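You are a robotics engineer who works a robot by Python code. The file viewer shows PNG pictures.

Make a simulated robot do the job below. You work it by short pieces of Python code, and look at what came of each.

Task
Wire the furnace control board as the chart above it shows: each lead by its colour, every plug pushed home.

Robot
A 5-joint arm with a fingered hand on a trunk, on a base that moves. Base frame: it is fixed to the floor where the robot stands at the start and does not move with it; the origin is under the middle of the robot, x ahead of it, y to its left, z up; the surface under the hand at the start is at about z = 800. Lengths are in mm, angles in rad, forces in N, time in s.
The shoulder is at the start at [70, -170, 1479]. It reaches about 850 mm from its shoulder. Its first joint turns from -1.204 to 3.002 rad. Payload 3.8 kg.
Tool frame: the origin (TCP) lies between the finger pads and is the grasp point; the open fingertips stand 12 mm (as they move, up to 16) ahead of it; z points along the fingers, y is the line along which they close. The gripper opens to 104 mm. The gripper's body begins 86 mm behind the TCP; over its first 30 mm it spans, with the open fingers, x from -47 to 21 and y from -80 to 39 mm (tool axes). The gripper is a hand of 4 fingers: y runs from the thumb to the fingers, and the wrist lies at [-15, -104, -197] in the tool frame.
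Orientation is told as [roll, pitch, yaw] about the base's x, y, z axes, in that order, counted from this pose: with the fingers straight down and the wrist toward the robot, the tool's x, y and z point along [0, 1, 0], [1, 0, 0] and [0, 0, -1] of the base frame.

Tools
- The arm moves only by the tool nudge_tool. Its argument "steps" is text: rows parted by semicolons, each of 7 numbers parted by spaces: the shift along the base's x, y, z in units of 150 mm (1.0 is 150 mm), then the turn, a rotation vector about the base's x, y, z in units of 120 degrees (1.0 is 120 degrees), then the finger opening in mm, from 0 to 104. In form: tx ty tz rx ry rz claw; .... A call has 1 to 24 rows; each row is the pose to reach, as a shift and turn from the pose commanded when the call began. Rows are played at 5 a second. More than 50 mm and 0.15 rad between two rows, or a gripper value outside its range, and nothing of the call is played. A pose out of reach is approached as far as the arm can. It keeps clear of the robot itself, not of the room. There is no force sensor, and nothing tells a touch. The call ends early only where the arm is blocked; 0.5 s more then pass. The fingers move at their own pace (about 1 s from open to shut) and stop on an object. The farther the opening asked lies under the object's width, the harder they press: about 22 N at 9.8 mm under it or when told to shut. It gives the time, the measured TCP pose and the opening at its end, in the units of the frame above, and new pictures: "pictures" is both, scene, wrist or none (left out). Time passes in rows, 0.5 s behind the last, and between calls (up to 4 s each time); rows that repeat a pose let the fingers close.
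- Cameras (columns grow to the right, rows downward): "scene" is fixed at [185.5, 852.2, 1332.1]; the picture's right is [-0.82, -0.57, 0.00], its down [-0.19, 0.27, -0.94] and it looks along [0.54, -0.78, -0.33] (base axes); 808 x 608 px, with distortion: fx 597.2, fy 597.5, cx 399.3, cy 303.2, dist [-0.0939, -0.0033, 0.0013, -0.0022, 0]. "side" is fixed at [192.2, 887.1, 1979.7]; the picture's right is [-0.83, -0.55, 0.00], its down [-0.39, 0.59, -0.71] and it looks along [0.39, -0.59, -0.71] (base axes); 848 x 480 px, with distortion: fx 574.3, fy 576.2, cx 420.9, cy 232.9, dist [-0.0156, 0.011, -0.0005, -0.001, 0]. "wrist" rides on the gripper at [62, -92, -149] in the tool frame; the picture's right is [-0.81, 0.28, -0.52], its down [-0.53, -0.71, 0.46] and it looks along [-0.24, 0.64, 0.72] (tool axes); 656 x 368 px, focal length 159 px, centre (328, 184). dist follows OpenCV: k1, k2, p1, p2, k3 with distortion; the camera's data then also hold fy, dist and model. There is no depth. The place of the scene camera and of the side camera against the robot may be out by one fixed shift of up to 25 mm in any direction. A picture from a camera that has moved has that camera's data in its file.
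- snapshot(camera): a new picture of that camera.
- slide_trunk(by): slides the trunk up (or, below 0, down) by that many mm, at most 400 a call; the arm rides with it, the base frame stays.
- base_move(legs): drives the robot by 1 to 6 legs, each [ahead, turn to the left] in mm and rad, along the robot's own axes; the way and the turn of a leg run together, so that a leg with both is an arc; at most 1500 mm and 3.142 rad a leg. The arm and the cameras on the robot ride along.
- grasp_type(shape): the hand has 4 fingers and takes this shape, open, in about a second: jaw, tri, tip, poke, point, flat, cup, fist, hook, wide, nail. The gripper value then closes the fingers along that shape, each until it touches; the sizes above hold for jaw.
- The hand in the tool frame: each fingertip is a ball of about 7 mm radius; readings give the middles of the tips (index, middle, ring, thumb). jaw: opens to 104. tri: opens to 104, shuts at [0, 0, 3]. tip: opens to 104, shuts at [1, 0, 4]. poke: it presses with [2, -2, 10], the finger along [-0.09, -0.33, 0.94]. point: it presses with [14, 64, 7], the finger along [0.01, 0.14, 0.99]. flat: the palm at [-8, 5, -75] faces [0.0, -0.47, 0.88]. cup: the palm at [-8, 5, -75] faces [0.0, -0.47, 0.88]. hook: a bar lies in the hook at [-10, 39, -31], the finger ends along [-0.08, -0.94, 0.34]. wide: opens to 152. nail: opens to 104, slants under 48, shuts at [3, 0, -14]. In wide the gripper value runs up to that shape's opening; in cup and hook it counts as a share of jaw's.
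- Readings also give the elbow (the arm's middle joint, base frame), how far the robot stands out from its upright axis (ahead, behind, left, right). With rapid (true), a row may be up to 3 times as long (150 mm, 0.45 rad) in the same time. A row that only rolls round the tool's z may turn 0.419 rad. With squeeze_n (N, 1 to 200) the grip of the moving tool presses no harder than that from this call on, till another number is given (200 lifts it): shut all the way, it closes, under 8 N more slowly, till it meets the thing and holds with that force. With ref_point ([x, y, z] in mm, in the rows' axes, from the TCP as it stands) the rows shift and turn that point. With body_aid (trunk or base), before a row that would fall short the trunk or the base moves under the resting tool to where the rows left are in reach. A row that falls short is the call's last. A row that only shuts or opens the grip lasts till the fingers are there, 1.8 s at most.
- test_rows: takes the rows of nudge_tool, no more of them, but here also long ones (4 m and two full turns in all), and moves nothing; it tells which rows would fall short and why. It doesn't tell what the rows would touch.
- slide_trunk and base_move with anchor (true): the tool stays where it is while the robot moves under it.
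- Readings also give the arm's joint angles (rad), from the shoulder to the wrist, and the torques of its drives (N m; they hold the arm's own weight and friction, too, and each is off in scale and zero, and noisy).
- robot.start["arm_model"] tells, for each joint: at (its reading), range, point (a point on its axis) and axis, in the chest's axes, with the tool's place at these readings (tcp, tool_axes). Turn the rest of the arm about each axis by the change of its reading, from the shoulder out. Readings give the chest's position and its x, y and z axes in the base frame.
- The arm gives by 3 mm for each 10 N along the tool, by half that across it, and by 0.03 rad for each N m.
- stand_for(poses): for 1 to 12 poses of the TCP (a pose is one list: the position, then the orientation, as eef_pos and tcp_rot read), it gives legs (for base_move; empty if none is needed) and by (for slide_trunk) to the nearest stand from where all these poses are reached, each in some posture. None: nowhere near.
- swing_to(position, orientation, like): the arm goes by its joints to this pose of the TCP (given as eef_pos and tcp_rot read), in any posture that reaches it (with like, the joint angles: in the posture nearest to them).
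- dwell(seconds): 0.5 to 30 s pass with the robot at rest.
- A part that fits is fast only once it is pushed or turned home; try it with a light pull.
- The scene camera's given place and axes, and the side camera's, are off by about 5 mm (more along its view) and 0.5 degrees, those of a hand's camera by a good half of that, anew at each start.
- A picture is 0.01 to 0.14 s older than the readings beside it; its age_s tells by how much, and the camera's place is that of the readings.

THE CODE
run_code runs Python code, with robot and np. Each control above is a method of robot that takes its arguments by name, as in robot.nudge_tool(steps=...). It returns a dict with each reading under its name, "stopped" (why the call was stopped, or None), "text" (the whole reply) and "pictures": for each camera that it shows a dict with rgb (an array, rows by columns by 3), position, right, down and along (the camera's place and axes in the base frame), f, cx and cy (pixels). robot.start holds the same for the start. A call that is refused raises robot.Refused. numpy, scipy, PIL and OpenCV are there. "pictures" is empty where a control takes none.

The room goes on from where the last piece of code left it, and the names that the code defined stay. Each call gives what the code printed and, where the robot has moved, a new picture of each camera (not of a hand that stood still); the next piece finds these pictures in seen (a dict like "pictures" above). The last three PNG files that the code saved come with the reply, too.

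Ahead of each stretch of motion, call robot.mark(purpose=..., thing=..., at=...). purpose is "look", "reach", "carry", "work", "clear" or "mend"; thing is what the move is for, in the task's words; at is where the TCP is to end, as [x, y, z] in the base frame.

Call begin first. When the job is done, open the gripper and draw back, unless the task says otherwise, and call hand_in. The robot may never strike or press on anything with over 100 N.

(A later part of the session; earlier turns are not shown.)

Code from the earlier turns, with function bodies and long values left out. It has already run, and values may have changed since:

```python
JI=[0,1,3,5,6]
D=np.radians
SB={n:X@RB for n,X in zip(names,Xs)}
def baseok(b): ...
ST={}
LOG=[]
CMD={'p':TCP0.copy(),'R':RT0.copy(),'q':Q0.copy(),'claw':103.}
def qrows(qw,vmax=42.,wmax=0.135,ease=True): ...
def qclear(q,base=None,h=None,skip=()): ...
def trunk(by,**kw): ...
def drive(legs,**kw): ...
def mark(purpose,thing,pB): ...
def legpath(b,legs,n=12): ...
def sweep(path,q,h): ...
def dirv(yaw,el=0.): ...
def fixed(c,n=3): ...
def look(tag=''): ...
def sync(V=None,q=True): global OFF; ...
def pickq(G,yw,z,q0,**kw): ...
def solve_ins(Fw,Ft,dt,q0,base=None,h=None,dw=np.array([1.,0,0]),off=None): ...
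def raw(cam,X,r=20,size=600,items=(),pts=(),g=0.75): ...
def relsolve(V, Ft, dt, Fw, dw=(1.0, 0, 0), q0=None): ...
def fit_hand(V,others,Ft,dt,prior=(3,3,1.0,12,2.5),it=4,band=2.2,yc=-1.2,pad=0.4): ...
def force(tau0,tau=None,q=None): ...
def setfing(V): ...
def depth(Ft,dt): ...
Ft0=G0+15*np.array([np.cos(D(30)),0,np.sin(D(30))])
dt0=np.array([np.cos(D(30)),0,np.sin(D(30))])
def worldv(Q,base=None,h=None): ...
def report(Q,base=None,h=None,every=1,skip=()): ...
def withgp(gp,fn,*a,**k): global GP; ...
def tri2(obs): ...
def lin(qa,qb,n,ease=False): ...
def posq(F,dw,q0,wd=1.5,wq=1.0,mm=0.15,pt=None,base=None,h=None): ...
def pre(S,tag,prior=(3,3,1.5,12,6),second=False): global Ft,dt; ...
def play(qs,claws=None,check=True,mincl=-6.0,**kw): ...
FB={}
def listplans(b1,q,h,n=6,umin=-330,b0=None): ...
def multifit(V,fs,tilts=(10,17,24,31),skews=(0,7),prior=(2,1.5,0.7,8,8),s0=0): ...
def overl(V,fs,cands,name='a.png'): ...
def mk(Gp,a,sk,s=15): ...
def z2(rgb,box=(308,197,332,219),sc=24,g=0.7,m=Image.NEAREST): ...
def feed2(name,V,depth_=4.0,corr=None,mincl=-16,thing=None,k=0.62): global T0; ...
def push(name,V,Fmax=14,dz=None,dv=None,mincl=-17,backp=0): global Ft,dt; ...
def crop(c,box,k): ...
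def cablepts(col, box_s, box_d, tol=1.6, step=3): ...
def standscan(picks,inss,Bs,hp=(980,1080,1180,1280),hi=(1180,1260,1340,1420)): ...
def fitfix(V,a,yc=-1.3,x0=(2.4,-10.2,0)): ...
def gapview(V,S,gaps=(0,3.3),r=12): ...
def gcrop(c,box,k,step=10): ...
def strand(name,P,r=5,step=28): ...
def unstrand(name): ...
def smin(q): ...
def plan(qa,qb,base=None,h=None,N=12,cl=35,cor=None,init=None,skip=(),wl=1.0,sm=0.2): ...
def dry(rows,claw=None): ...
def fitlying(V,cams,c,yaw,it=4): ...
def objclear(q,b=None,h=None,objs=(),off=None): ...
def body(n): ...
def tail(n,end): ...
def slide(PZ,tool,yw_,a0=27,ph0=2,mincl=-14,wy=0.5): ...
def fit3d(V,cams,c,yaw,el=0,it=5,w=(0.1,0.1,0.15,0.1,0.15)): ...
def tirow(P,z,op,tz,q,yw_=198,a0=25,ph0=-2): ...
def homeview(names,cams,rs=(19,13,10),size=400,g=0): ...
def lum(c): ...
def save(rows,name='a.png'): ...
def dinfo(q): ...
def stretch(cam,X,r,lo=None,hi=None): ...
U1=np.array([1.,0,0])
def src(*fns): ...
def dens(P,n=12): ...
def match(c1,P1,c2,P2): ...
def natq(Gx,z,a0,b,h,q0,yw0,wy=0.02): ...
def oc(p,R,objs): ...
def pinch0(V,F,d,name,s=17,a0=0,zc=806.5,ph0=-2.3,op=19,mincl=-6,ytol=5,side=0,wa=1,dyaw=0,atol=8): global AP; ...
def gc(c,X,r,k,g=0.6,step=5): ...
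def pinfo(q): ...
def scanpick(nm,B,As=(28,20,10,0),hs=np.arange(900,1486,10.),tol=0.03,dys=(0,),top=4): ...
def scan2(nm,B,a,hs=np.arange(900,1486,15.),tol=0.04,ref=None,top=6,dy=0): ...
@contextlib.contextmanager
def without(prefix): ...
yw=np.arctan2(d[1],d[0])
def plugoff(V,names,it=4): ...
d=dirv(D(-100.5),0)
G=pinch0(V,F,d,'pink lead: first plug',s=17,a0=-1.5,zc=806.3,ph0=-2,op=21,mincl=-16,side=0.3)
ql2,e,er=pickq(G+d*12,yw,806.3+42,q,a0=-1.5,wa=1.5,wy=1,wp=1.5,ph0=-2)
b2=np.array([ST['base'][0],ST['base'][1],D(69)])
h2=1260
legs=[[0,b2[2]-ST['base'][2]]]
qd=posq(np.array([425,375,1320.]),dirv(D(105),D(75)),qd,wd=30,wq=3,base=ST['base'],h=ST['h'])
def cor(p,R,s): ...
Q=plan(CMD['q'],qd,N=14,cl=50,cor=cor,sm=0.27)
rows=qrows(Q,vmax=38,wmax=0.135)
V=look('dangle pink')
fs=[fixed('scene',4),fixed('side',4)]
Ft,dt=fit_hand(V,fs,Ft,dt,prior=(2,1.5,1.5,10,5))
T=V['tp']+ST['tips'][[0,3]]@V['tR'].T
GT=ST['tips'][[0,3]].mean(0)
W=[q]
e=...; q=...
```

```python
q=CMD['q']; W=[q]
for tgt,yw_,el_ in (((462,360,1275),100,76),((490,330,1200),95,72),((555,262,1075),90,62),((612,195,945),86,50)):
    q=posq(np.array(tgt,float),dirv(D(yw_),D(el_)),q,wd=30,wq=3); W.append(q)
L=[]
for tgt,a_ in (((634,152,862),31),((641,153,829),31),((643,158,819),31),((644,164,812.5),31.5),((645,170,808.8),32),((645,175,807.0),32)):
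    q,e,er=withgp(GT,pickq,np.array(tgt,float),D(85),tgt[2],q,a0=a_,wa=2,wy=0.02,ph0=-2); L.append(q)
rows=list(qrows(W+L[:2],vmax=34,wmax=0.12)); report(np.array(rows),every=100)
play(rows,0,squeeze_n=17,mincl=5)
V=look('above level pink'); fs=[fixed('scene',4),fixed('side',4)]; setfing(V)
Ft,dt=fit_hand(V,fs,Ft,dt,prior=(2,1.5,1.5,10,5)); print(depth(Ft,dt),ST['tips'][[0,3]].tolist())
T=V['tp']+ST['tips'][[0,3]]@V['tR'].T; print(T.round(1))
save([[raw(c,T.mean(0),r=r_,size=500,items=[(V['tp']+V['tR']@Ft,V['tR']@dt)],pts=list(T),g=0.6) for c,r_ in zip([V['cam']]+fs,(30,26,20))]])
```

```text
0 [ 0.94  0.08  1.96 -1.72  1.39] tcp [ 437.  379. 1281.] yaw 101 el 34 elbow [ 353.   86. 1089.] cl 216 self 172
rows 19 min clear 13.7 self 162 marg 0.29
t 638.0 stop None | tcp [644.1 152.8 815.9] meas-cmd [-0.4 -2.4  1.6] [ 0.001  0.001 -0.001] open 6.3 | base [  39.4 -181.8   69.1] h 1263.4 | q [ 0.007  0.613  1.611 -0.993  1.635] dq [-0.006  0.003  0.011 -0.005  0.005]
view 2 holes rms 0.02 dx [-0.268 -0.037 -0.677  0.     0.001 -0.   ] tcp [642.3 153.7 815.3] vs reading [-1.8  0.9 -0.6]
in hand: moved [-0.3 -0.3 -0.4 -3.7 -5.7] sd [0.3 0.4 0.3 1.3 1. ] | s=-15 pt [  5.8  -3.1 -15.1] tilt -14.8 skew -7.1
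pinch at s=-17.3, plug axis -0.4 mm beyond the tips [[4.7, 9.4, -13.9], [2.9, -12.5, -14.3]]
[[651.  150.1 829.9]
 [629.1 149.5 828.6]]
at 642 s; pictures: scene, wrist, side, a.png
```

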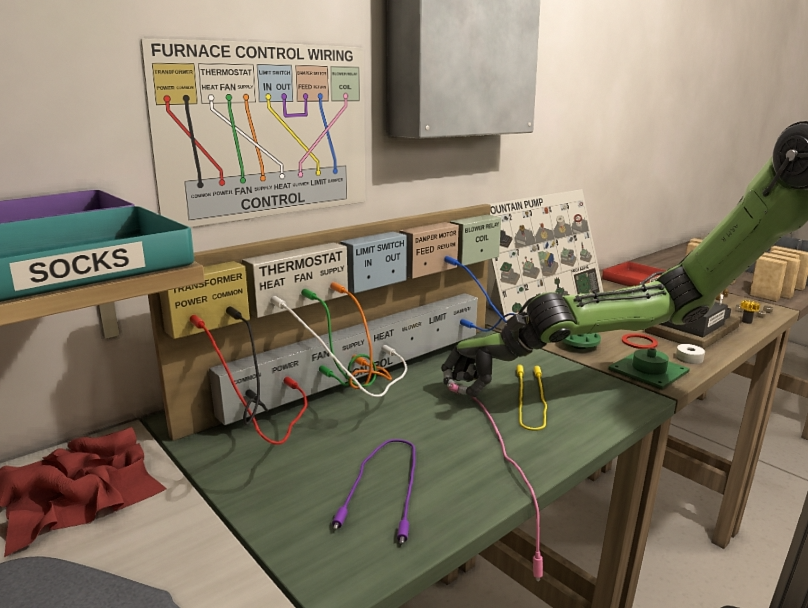

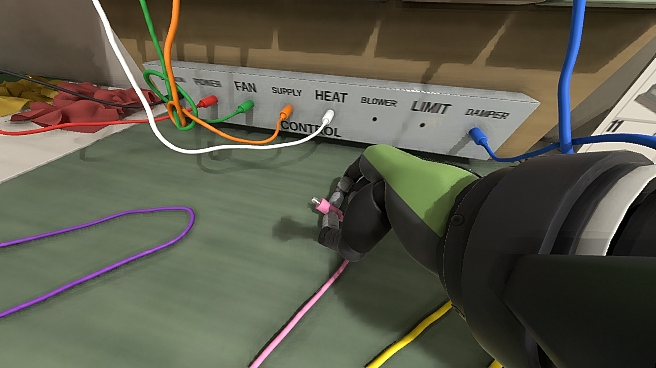

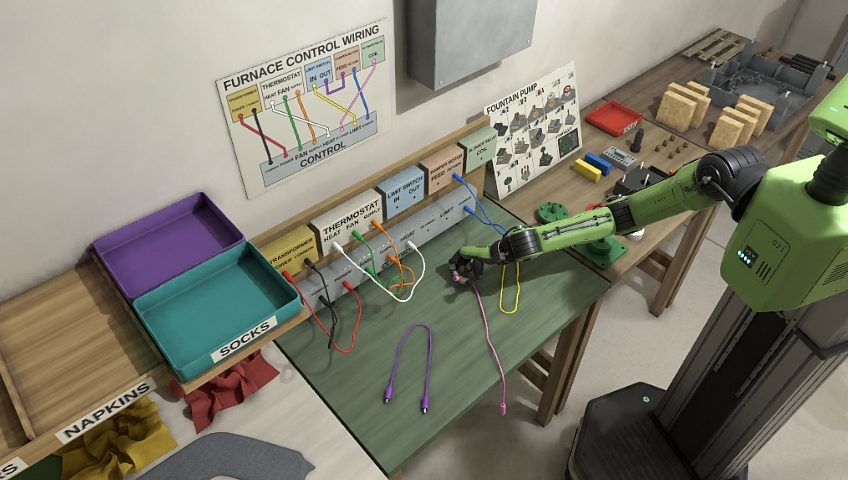

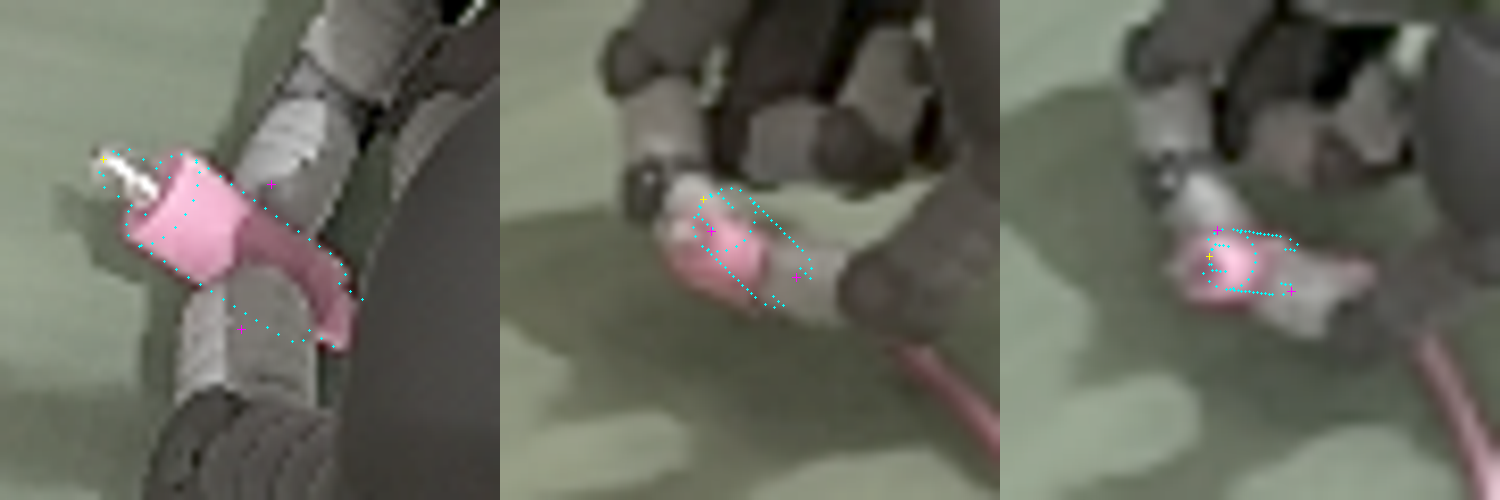

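```python
sync(V); GT=ST['tips'][[0,3]].mean(0); q=CMD['q']; L=[]
for tgt,a_ in (((643,155,820),31),((645,160,813),31.5),((647,166,809),32),((648,171,806.8),32)):
    q,e,er=withgp(GT,pickq,np.array(tgt,float),D(85),tgt[2],q,a0=a_,wa=2,wy=0.02,ph0=-2); L.append(q)
Tb=np.array(LOG[-1]['joint torques'])[JI]
play(L,0,squeeze_n=9,mincl=-3)
V=look('level pink'); fs=[fixed('scene',4),fixed('side',4)]; setfing(V); print('force',force(Tb))
Ft,dt=fit_hand(V,fs,*mk([5,-2.5,-14],26,-4),prior=(2,1.5,1.5,8,5)); print(depth(Ft,dt),ST['tips'][[0,3]].tolist())
T=V['tp']+ST['tips'][[0,3]]@V['tR'].T; print(T.round(1),(V['tR']@dt).round(2))
save([[raw(c,T.mean(0),r=r_,size=500,items=[(V['tp']+V['tR']@Ft,V['tR']@dt)],pts=list(T),g=0.6) for c,r_ in zip([V['cam']]+fs,(30,20,16))]])
```

```text
t 642.8 stop None | tcp [653.6 175.  794.2] meas-cmd [3.  0.3 0.4] [-0.002 -0.003 -0.001] open 6.9 | base [  38.6 -182.8   69.1] h 1263.4 | q [ 0.08   0.562  1.457 -0.866  1.552] dq [ 0.001  0.003 -0.001 -0.003 -0.001]
view 2 holes rms 0.01 dx [ 0.02   0.21   0.304 -0.    -0.     0.   ] tcp [651.8 175.4 795. ] vs reading [-1.8  0.3  0.8]
force [ 0.1  3.5 -5.2]
in hand: moved [-0.7 -0.6 -1.2 -3.3  2.1] sd [0.2 0.5 0.4 1.9 1.3] | s=-15 pt [  4.6  -3.7 -14.8] tilt 22.7 skew -1.9
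pinch at s=-16.3, plug axis -0.0 mm beyond the tips [[4.1, 8.6, -14.6], [2.6, -13.9, -16.0]]
[[659.8 171.  809.9]
 [637.3 169.2 809.4]] [-0.03  0.99  0.16]
at 644 s; pictures: scene, wrist, side, a.png
```

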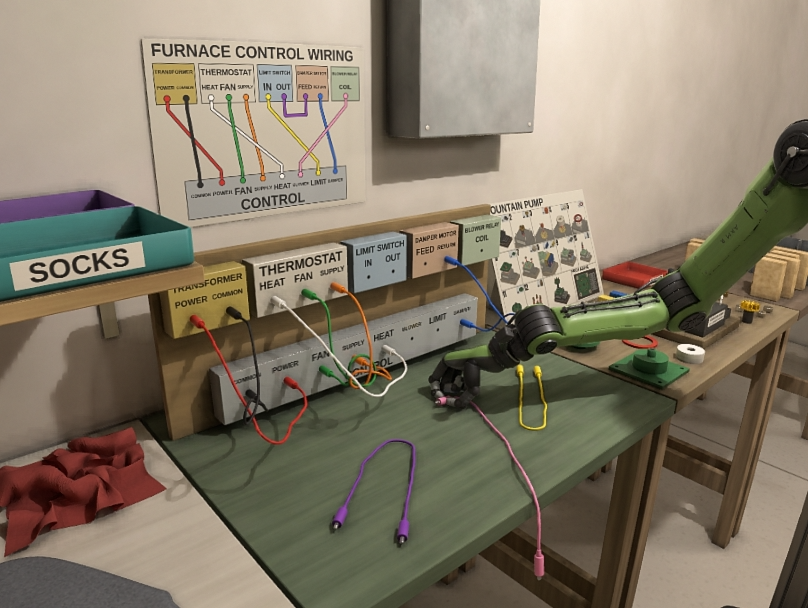

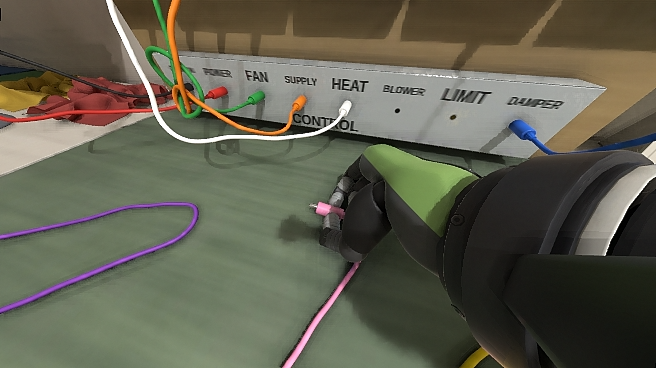

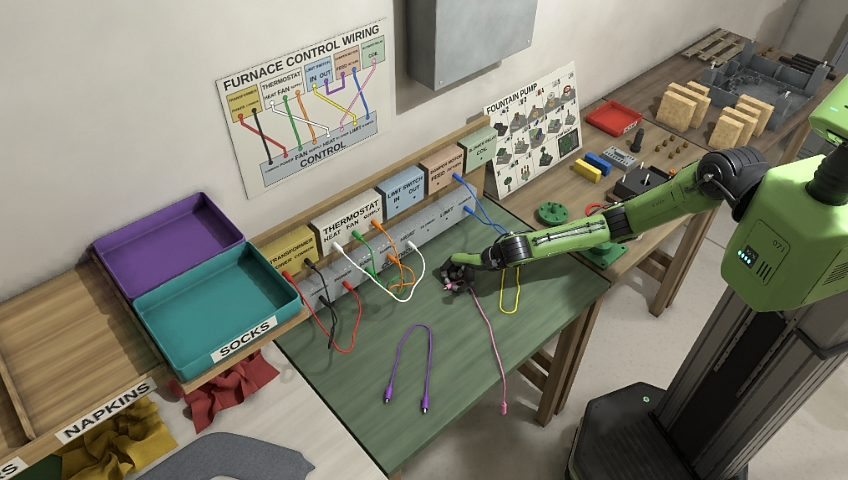

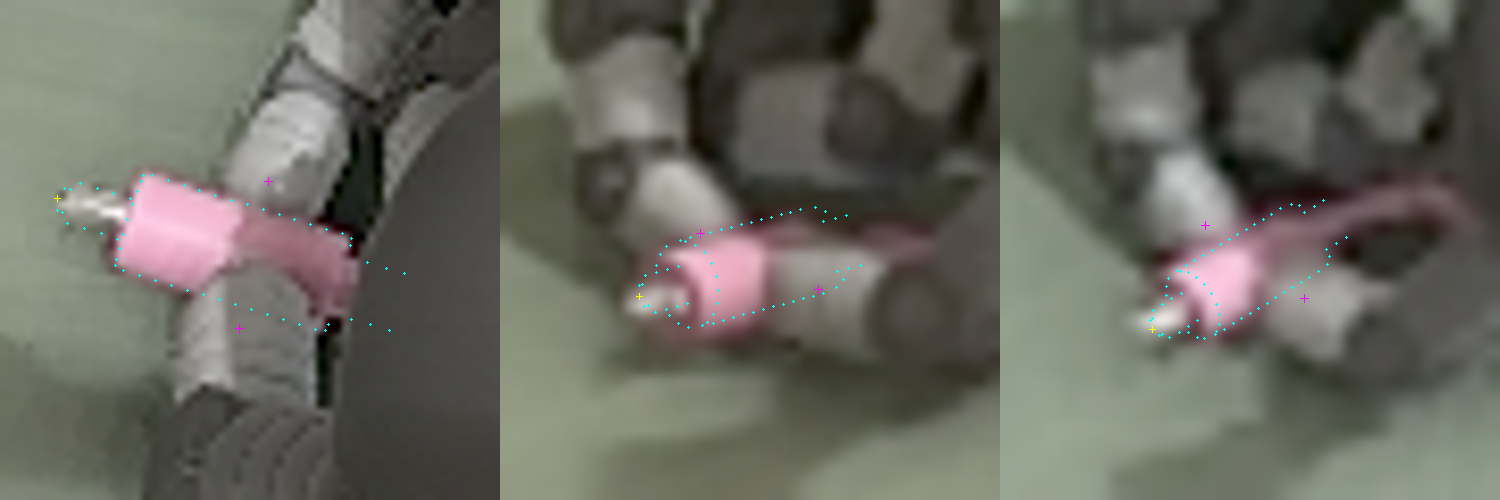

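```python
sync(V); S=SB['C_BLOWER']; Ft,dt=mk([4.6,-2.5,-13.5],21,-1.5)
q0_=CMD['q']; GT=ST['tips'][[0,3]].mean(0); P0=V['tp']+V['tR']@GT
qu,e,er=withgp(GT,pickq,P0+[0,-3,0],D(90),P0[2]+16,q0_,a0=32,wa=2,wy=0.02,ph0=-2)
qi,ph,er=solve_ins(S-[28,0,0],Ft,dt,np.array([0.69,0.6,0.9,-1.5,2.6]),dw=dirv(0,D(9))); print(qi.round(2),ph,er,qclear(qi))
qs_,ph,er=solve_ins(S,Ft,dt,qi,dw=dirv(0,D(9))); print(qs_.round(2),ph,er,qclear(qs_))
qv=solve_ins(S+[-58,4,2],Ft,dt,qi,dw=dirv(D(12),D(12)))[0]; print(qv.round(2),qclear(qv))
def cor(p,R,s): return np.r_[np.maximum(np.interp(s,[0,0.3,1],[812,835,848])-p[:,2],0)/3,np.maximum(p[:,2]-900,0)/6]
Q=plan(qu,qv,N=8,cl=22,cor=cor); rows=[(q0_+qu)/2,qu]+list(qrows(np.vstack([Q,qi]),vmax=30,wmax=0.12)); report(np.array(rows),every=2); dry(rows)
```

```text
[ 0.58  0.59  0.99 -1.56  2.69] 25.5 0.0 ((28.3, 30, 'upper'), 202)
[ 0.67  0.6   0.82 -1.44  2.64] 26.7 0.0 ((0.4, 30, 'upper'), 207)
[ 0.41  0.59  1.26 -1.58  2.59] ((30.3, 27, 'blue#7'), 200)
0 [ 0.08  0.57  1.49 -0.9   1.57] tcp [653. 172. 802.] yaw 89 el 2 elbow [ 412. -196.  981.] cl 10 self 201
2 [ 0.09  0.59  1.51 -0.98  1.65] tcp [659. 172. 816.] yaw 84 el 3 elbow [ 417. -193.  984.] cl 20 self 205
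4 [ 0.16  0.59  1.48 -1.1   1.83] tcp [681. 170. 830.] yaw 71 el 6 elbow [ 426. -176.  991.] cl 26 self 204
6 [ 0.22  0.6   1.44 -1.22  2.01] tcp [699. 162. 838.] yaw 58 el 6 elbow [ 432. -162.  996.] cl 29 self 203
8 [ 0.28  0.6   1.39 -1.34  2.19] tcp [713. 151. 841.] yaw 45 el 6 elbow [ 437. -147. 1001.] cl 24 self 201
10 [ 0.34  0.59  1.34 -1.45  2.37] tcp [724. 138. 844.] yaw 31 el 5 elbow [ 442. -133. 1008.] cl 25 self 200
12 [ 0.39  0.59  1.28 -1.56  2.54] tcp [731. 121. 846.] yaw 18 el 3 elbow [ 447. -120. 1014.] cl 30 self 200
14 [ 0.54  0.59  1.06 -1.57  2.67] tcp [757. 118. 847.] yaw 5 el 1 elbow [ 458.  -86. 1036.] cl 33 self 201
rows 16 min clear 10.1 self 200 marg 0.32
smin 0.33 every row is in reach
at 644 s; pictures: scene, wrist, side
```

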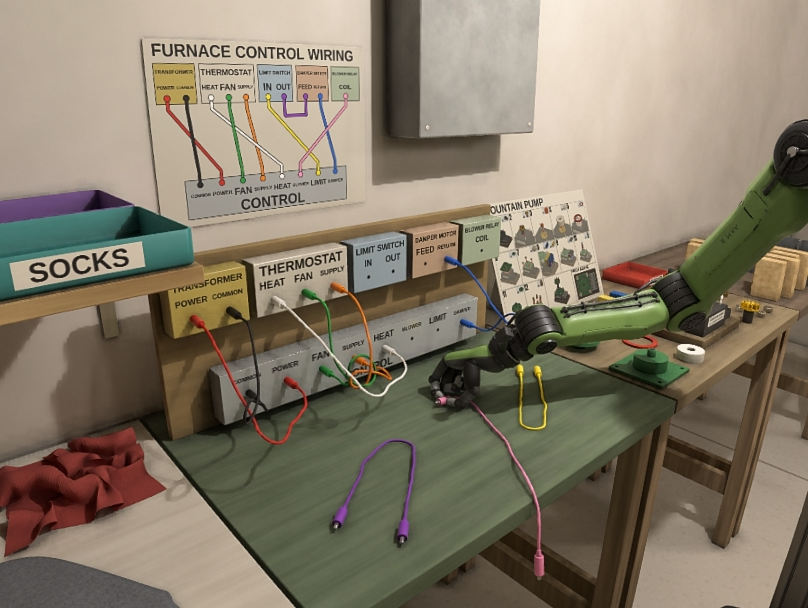

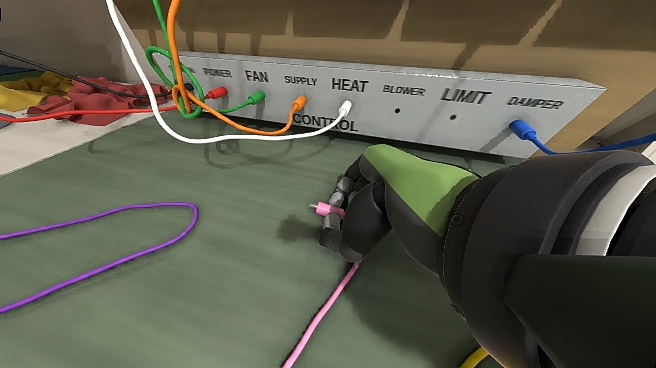

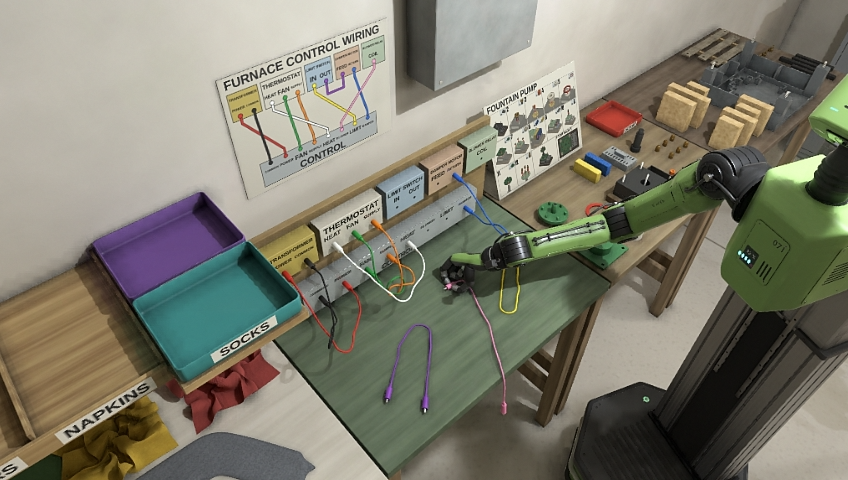

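```python
play(rows,0,squeeze_n=18,mincl=0)
V=pre(S,'pre C_BLOWER',prior=(2,2,1.2,10,4),second=True); print('camera to face',S[0]-V['cam']['position'][0])
```

```text
t 647.3 stop None | tcp [764.9 119.9 844. ] meas-cmd [-0.8  0.6 -2.2] [ 0.007 -0.002  0.003] open 4.5 | base [  41.4 -181.2   69.1] h 1263.1 | q [ 0.578  0.585  0.988 -1.548  2.69 ] dq [-0.001 -0.002 -0.003  0.01   0.004]
view 2 holes rms 0.05 dx [ 0.61  -1.228 -0.532 -0.    -0.    -0.   ] tcp [763.9 119.9 845. ] vs reading [-1.  -0.1  1. ]
in hand: moved [-0.3 -1.1 -1.4  6.2 13.2] sd [0.2 0.8 0.6 1.9 1.3] | s=-15 pt [  4.7  -3.8 -14.6] tilt 27.2 skew 11.4
pinch at s=-16.5, plug axis -1.0 mm beyond the tips
pin tip - hole [-17.28  -2.74  -4.12] dir [ 0.988 -0.153 -0.035] tips [[3.3, 6.5, -14.3], [2.1, -11.8, -14.8]] torque [10.33 11.94  4.38  0.32  0.05]
camera to face 59.868944960407816
at 648 s; pictures: scene, wrist, side, a.png
```

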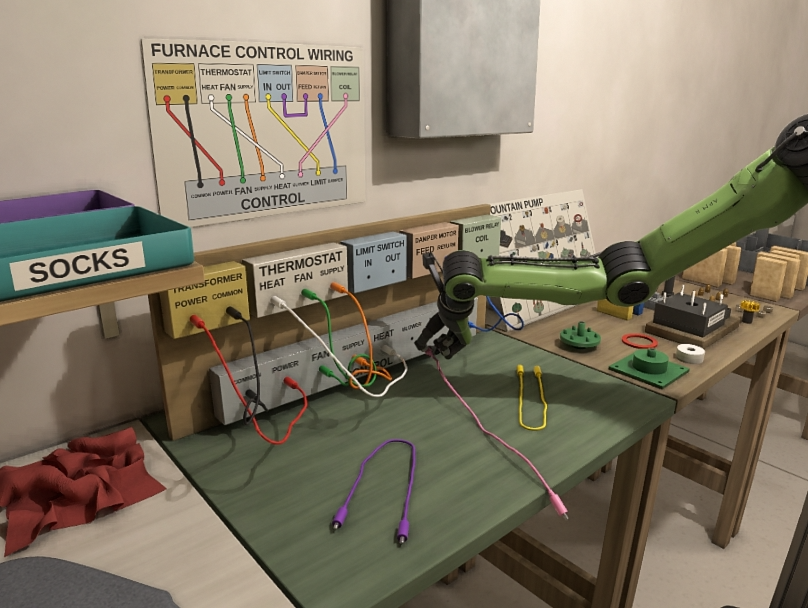

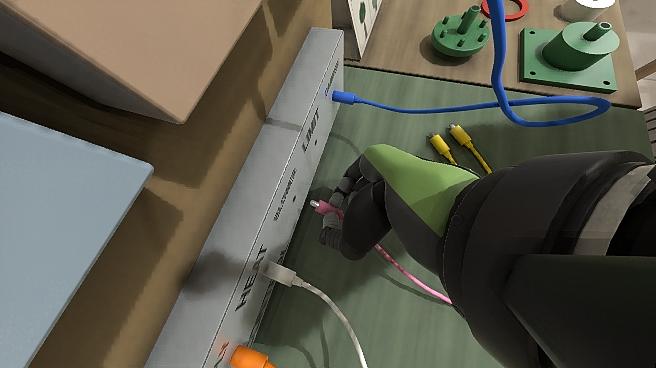

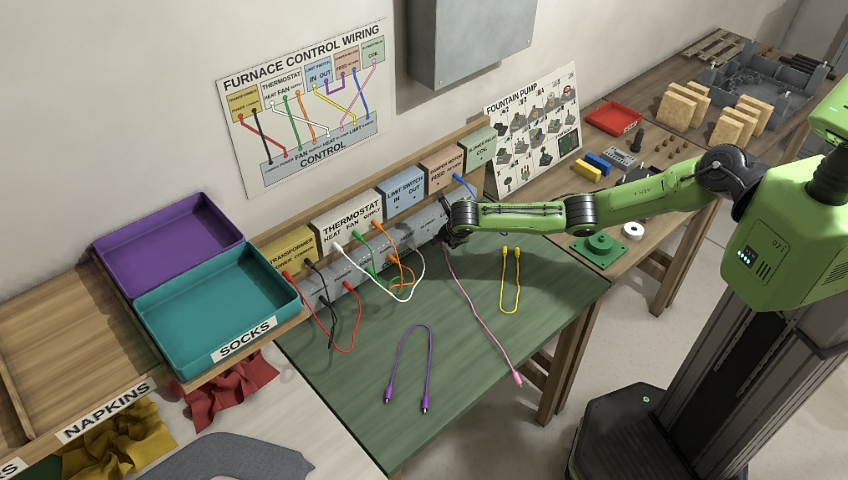

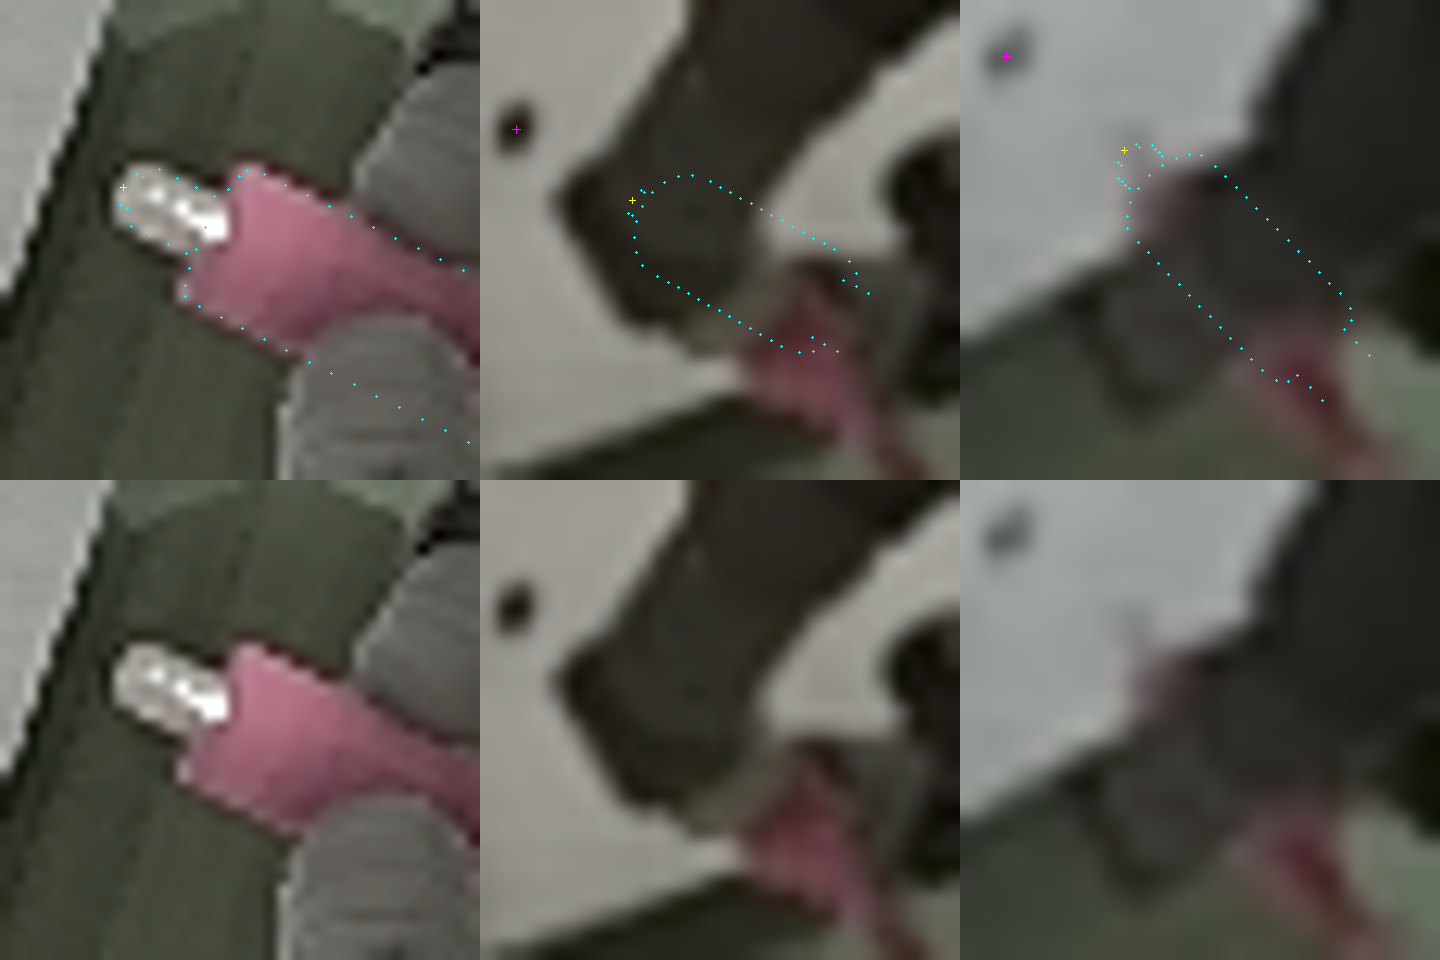

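```python
fs=[fixed('scene',6),fixed('side',6)]; out=[]
for a_ in (2,8,14):
    Ft_,dt_=fit_hand(V,fs,*mk([4.5,-2.5,-12.5],a_,0),prior=(2,1.5,1.0,4,3)); Fw,dw=V['tp']+V['tR']@Ft_,V['tR']@dt_; print(depth(Ft_,dt_),(Fw+10*dw-S).round(1),dw.round(2)); out.append((Ft_,dt_))
X=V['tp']+V['tR']@[5,-2,-13]
save([[raw(c,X,r=r_,size=440,items=[(V['tp']+V['tR']@a,V['tR']@b_)],g=0.6) for c,r_ in zip([V['cam']]+fs,(28,17,13))] for a,b_ in out])
```

```text
in hand: moved [-0.3 -0.6 -0.2 -3.7 -6.8] sd [0.3 0.8 0.6 2.2 1.5] | s=-15 pt [  4.3  -2.7 -13.1] tilt -1.7 skew -6.8
pinch at s=-16.5, plug axis 1.5 mm beyond the tips [-20.4  -1.3   8. ] [ 0.85 -0.08  0.53]
in hand: moved [-0.3 -0.5 -0.2 -9.6 -6.9] sd [0.3 0.8 0.6 2.2 1.6] | s=-15 pt [  4.2  -2.7 -13. ] tilt -1.5 skew -6.7
pinch at s=-16.5, plug axis 1.6 mm beyond the tips [-20.4  -1.3   7.9] [ 0.85 -0.08  0.52]
in hand: moved [ -0.4  -0.5  -0.2 -15.9  -7. ] sd [0.2 0.8 0.6 2.3 1.6] | s=-15 pt [  4.2  -2.7 -13.1] tilt -1.5 skew -6.7
pinch at s=-16.5, plug axis 1.5 mm beyond the tips [-20.4  -1.3   7.9] [ 0.85 -0.08  0.52]
at 648 s; pictures: a.png
```

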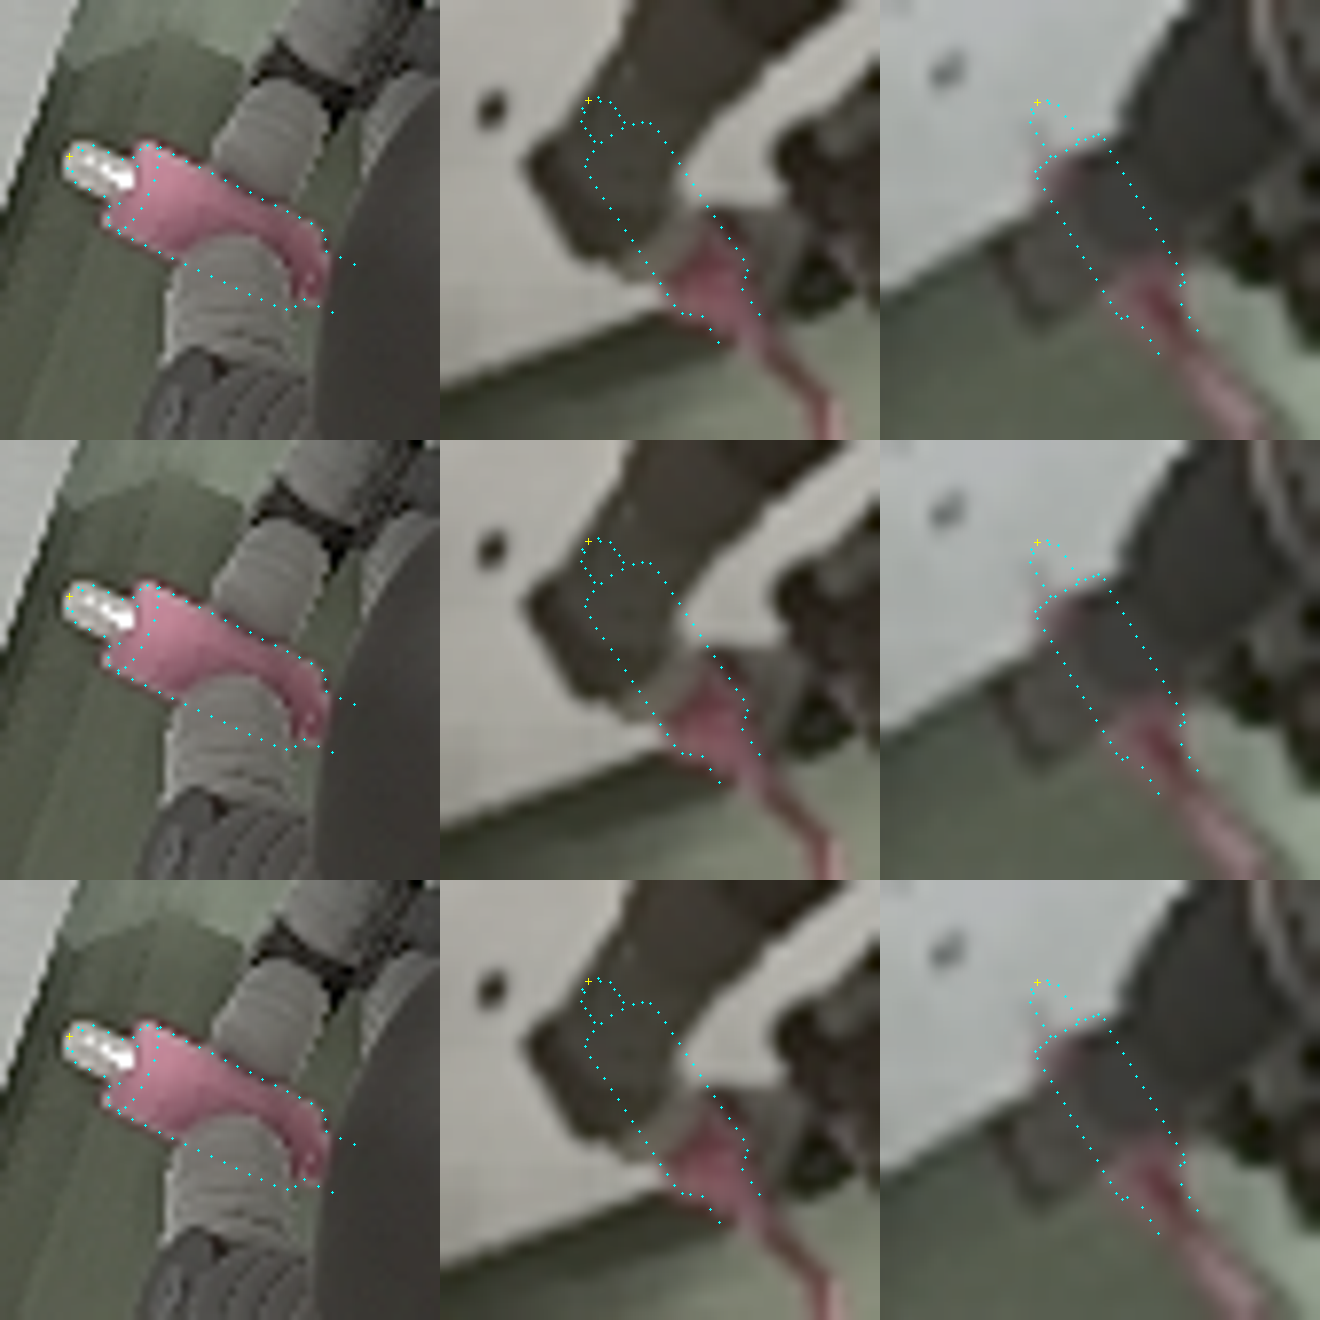

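```python
Ft,dt=out[1]; Gp=Ft-16.5*dt; print(Gp.round(1))
def dd_(a,sk): return mk([0,0,0],a,sk)[1]
def pivq(V,tip,a_now,a_fin,sk,q0=None,L=26.5):
    # hand pose that would point the plug along +u at in-hand tilt a_fin, with the pin's end (at tilt a_now) on `tip`
    return relsolve(V,Gp+L*dd_(a_now,sk),dd_(a_fin,sk),np.array(tip,float),U1,q0)
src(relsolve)
qb=pivq(V,S+[-4.5,0,-0.5],-1.5,29,-5); print(qb.round(2),qclear(qb),pinfo(qb))
mark('work','pink lead: plug into CONTROL BLOWER',S-[13,0,9])
play(lin(CMD['q'],qb,4),squeeze_n=18,mincl=-8)
V=pre(S,'near C_BLOWER',prior=(1.5,1.5,1,5,3),second=True); T0=np.array(LOG[-1]['joint torques'])[JI]; print(list(V['obs']))
```

```text
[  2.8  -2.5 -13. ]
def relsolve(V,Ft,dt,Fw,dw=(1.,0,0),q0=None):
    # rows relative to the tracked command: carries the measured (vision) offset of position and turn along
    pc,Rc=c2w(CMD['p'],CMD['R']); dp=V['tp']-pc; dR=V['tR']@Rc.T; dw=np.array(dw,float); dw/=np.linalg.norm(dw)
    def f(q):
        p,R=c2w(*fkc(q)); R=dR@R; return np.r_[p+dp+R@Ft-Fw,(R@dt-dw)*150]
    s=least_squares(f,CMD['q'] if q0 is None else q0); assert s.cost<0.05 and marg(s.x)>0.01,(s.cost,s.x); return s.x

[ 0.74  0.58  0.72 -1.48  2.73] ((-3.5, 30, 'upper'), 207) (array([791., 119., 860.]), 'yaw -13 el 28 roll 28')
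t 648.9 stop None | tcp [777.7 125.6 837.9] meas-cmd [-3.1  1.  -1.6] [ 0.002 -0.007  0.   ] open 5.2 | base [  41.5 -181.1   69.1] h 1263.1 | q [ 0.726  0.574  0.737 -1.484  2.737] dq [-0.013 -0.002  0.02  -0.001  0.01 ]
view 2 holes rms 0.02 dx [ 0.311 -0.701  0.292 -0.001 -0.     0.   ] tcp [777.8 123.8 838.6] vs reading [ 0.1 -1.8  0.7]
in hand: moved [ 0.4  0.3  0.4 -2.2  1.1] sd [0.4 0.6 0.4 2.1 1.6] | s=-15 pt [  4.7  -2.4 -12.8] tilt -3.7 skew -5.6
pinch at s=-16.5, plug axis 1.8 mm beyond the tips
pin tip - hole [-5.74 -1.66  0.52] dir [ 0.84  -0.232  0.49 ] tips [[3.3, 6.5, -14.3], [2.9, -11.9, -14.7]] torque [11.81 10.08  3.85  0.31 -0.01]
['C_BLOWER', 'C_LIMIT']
at 649 s; pictures: scene, wrist, side, a.png
```

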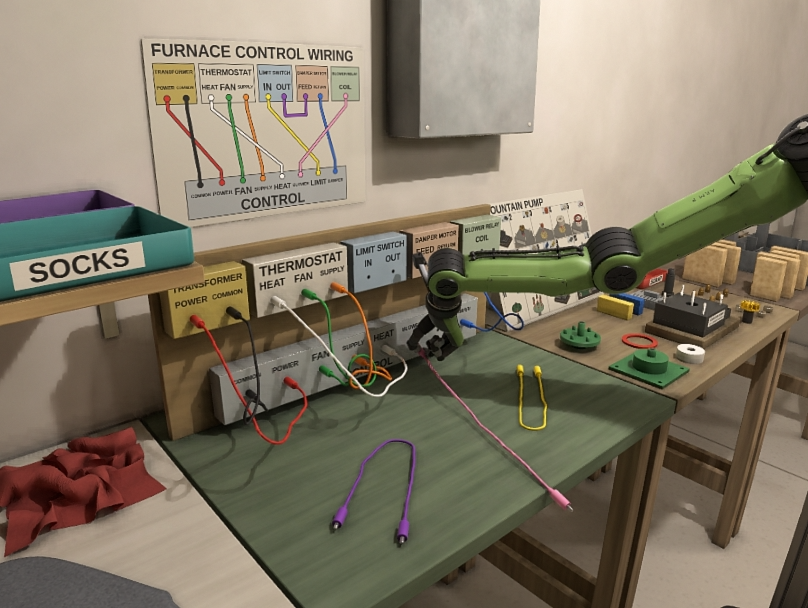

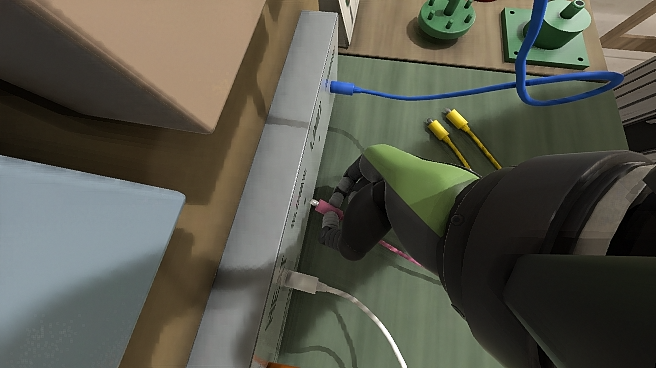

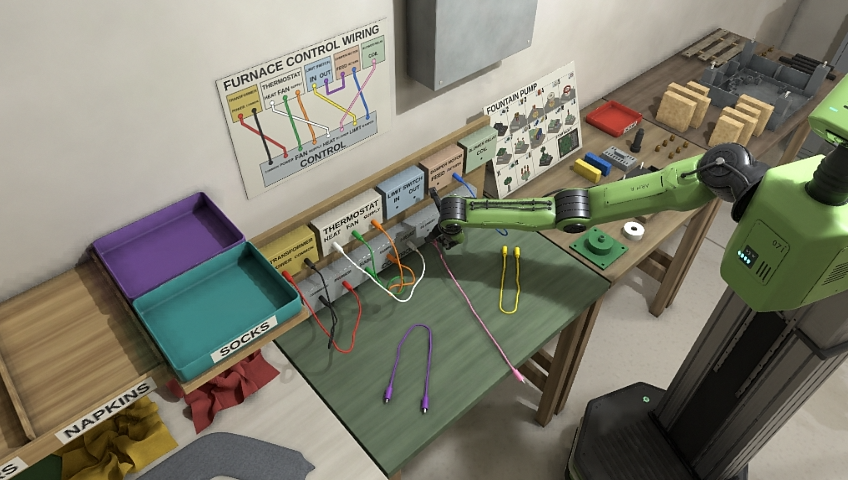

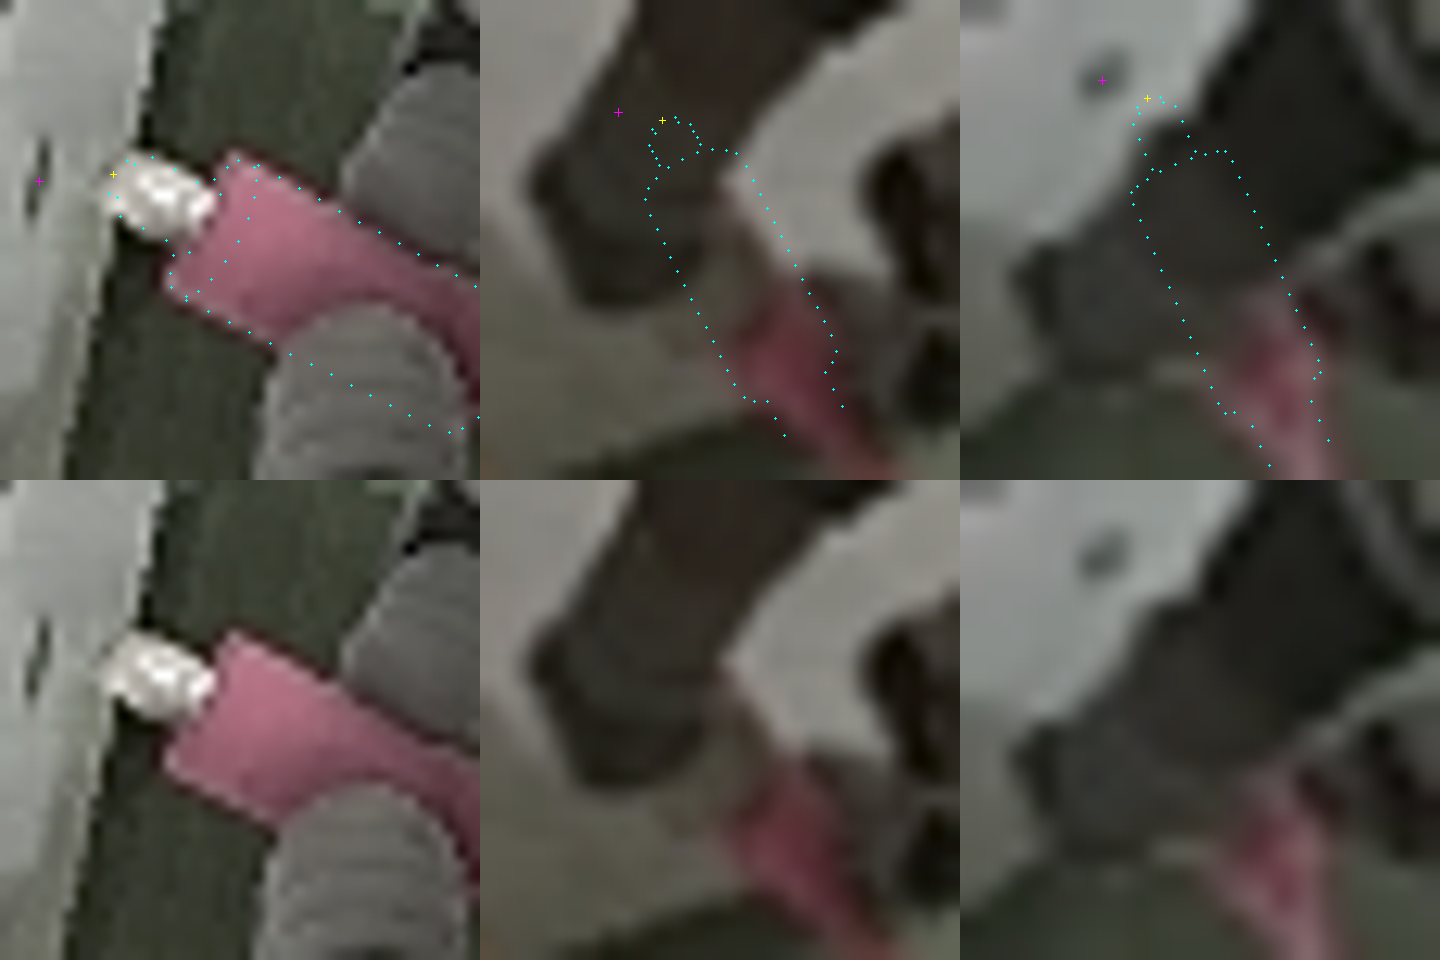

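```python
fs=[fixed('scene',5),fixed('side',5)]
save([[gcrop(fs[0],(520,465,590,525),8,10),gcrop(fs[1],(490,350,546,398),10,10)]],'a.png')
print(tri2([(fs[0],np.array([559.,498.5])),(fs[1],np.array([518.,375]))]))
Bm=np.array([(u,v,D(p)) for u in range(-120,201,20) for v in range(-520,301,20) for p in np.arange(20,151,5)],float); Bm=Bm[baseok(Bm)]
for c,y_ in (((450,200),135),((450,200),150),((450,200),165)):
    FB['t']=(np.array([c[0],c[1],805.5])+17*dirv(D(y_),0),dirv(D(y_),0)); print(c,y_)
    for a in (28,20): f=scan2('t',Bm,a,top=3)
```

```text
(array([350.654, 235.909, 795.76 ]), [0.5, 0.3])
(450, 200) 135
t tilt 28 n 6640
     [  40. -180.   75.] 1065.0 [-0.71  2.06  2.25 -0.65  2.75] smin 0.25 cl 2
     [  40. -180.   90.] 1245.0 [-0.66  1.07  1.93 -0.56  1.93] smin 0.28 cl 2
     [  40. -180.   90.] 1260.0 [-0.62  0.99  1.88 -0.54  1.85] smin 0.31 cl 2
t tilt 20 n 8897
     [  40. -180.   80.] 1125.0 [-0.89  2.05  2.21 -0.79  2.73] smin 0.21 cl 3
     [  40. -180.   90.] 1200.0 [-0.79  1.4   2.1  -0.78  2.19] smin 0.17 cl 3
     [  40. -160.   85.] 1170.0 [-0.86  1.64  2.19 -0.81  2.38] smin 0.16 cl 3
(450, 200) 150
t tilt 28 n 5344
     [  40. -180.   70.] 1005.0 [-0.57  2.21  2.16 -0.24  2.68] smin 0.38 cl 2
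     [  40. -200.   70.] 960.0 [-0.49  2.32  2.12 -0.15  2.81] smin 0.41 cl 2
     [  40. -160.   65.] 960.0 [-0.49  2.36  2.18 -0.15  2.79] smin 0.41 cl 2
t tilt 20 n 6361
     [  40. -180.   70.] 1020.0 [-0.63  2.34  2.18 -0.35  2.71] smin 0.35 cl 3
     [  40. -180.   75.] 1080.0 [-0.74  2.11  2.16 -0.46  2.53] smin 0.30 cl 3
     [  40. -180.   80.] 1125.0 [-0.78  1.87  2.13 -0.5   2.35] smin 0.28 cl 3
(450, 200) 165
t tilt 28 n 4443
     [  40. -180.   70.] 990.0 [-0.55  2.2   2.02  0.09  2.51] smin 0.43 cl 2
     [  40. -200.   70.] 930.0 [-0.45  2.31  1.97  0.2   2.64] smin 0.44 cl 2
     [  40. -180.   80.] 1125.0 [-0.76  1.78  1.94 -0.04  2.17] smin 0.42 cl 2
t tilt 20 n 5502
     [  40. -180.   70.] 990.0 [-0.54  2.28  2.08 -0.03  2.49] smin 0.42 cl 3
     [  40. -200.   70.] 975.0 [-0.55  2.38  2.02  0.02  2.58] smin 0.42 cl 3
     [  40. -200.   70.] 945.0 [-0.47  2.38  2.02  0.08  2.61] smin 0.43 cl 3
at 649 s; pictures: a.png
```

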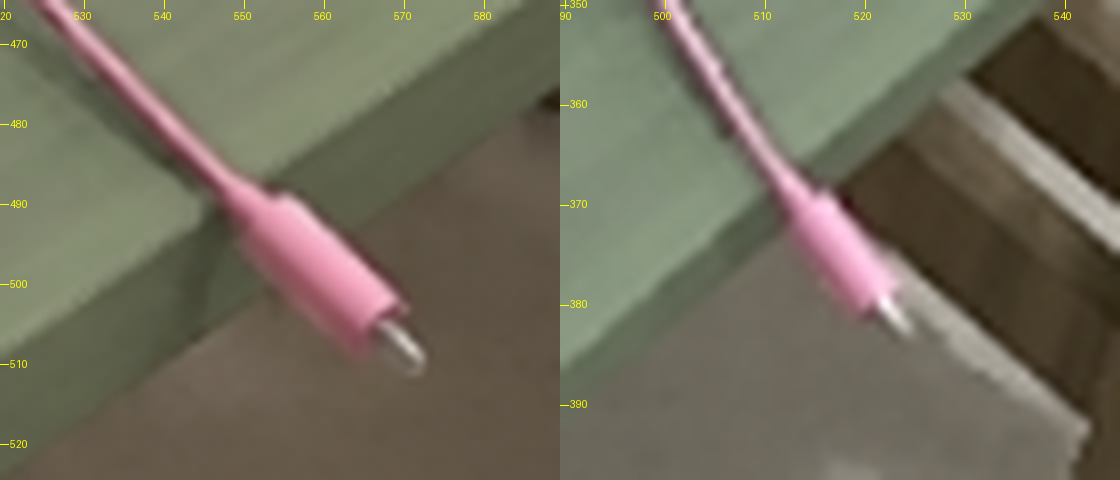

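```python
b0=ST['base'].copy()
for ps in (69,78,86):
    b=np.array([b0[0],b0[1],D(ps)])
    for h in (1130,1200,1263):
        for seed in ([0.1,0.6,1.45,-0.9,1.6],[0.5,0.8,1.0,-1.6,2.6]):
            q,e,er=natq(np.array([735,112,0.]),806.4,29,b,h,seed,D(30),wy=0.03)
            q2,ph,er2=solve_ins(S,Ft0,dt0,np.array([0.6,0.7,0.9,-1.6,2.6]),b,h)
            print(ps,h,q.round(2),'yaw %.0f'%(30+e[1]),e[[0,2]],er,qclear(q,b,h,skip=('table',))[0],'| ins',q2.round(2),ph,er2)
```

```text
69 1130 [ 0.26  0.75  1.59 -1.51  1.86] yaw 58 [29.  -1.5] 0.0 (-55.3, 38, 'items') | ins [ 0.78  0.68  1.1  -1.85  2.57] 25.6 0.0
69 1130 [ 0.26  0.75  1.59 -1.51  1.86] yaw 58 [29.  -1.5] 0.0 (-55.3, 38, 'items') | ins [ 0.78  0.68  1.1  -1.85  2.57] 25.6 0.0
69 1200 [ 0.17  0.72  1.47 -1.22  1.81] yaw 66 [29.  -1.5] 0.0 (-20.5, 32, 'blue#14') | ins [ 0.71  0.64  0.99 -1.68  2.63] 25.6 0.0
69 1200 [ 0.17  0.72  1.47 -1.22  1.81] yaw 66 [29.  -1.5] 0.0 (-20.5, 32, 'blue#14') | ins [ 0.71  0.64  0.99 -1.68  2.63] 25.6 0.0
69 1263 [ 0.14  0.67  1.29 -0.93  1.72] yaw 75 [29.  -1.5] 0.0 (-39.0, 29, 'blue#14') | ins [ 0.68  0.6   0.83 -1.49  2.68] 27.2 0.0
69 1263 [ 0.14  0.67  1.29 -0.93  1.72] yaw 75 [29.  -1.5] 0.0 (-39.0, 29, 'blue#14') | ins [ 0.68  0.6   0.83 -1.49  2.68] 27.2 0.0
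78 1130 [ 0.25  0.85  1.47 -1.81  2.26] yaw 33 [29.  -1.5] 0.0 (-1.8, 38, 'items') | ins [ 0.69  0.85  1.04 -1.92  2.55] 14.1 0.0
78 1130 [ 0.25  0.85  1.47 -1.81  2.26] yaw 33 [29.  -1.5] 0.0 (-1.8, 38, 'items') | ins [ 0.69  0.85  1.04 -1.92  2.55] 14.1 0.0
78 1200 [ 0.11  0.82  1.42 -1.51  2.23] yaw 45 [29.  -1.5] 0.0 (0.5, 33, 'blue#14') | ins [ 0.64  0.79  0.92 -1.75  2.62] 14.4 0.0
78 1200 [ 0.11  0.82  1.42 -1.51  2.23] yaw 45 [29.  -1.5] 0.0 (0.5, 33, 'blue#14') | ins [ 0.64  0.79  0.92 -1.75  2.62] 14.4 0.0
78 1263 [-0.01  0.8   1.32 -1.11  2.12] yaw 61 [29.  -1.5] 0.0 (-10.8, 32, 'blue#14') | ins [ 0.62  0.74  0.75 -1.56  2.68] 16.6 0.0
78 1263 [-0.01  0.8   1.32 -1.11  2.12] yaw 61 [29.  -1.5] 0.0 (-10.8, 32, 'blue#14') | ins [ 0.62  0.74  0.75 -1.56  2.68] 16.6 0.0
86 1130 [ 0.28  0.91  1.24 -1.99  2.64] yaw 8 [34.8 -3.3] 0.04 (11.2, 27, 'white#16') | ins [ 0.6   0.98  0.94 -1.96  2.51] 3.0 0.0
86 1130 [ 0.28  0.91  1.24 -1.99  2.64] yaw 8 [34.8 -3.3] 0.04 (11.2, 27, 'white#16') | ins [ 0.6   0.98  0.94 -1.96  2.51] 3.0 0.0
86 1200 [ 0.34  0.82  1.   -1.82  2.63] yaw 7 [29.  -1.5] 0.0 (10.2, 27, 'white#17') | ins [ 0.57  0.91  0.8  -1.78  2.59] 4.1 0.0
86 1200 [ 0.34  0.82  1.   -1.82  2.63] yaw 7 [29.  -1.5] 0.0 (10.2, 27, 'white#17') | ins [ 0.57  0.91  0.8  -1.78  2.59] 4.1 0.0
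86 1263 [ 0.14  0.8   1.08 -1.52  2.53] yaw 27 [29.  -1.5] 0.0 (29.6, 34, 'blue#14') | ins [ 0.57  0.85  0.62 -1.57  2.66] 7.5 0.0
86 1263 [ 0.14  0.8   1.08 -1.52  2.53] yaw 27 [29.  -1.5] 0.0 (29.6, 34, 'blue#14') | ins [ 0.57  0.85  0.62 -1.57  2.66] 7.5 0.0
at 649 s; pictures: none, as the robot has not moved
```

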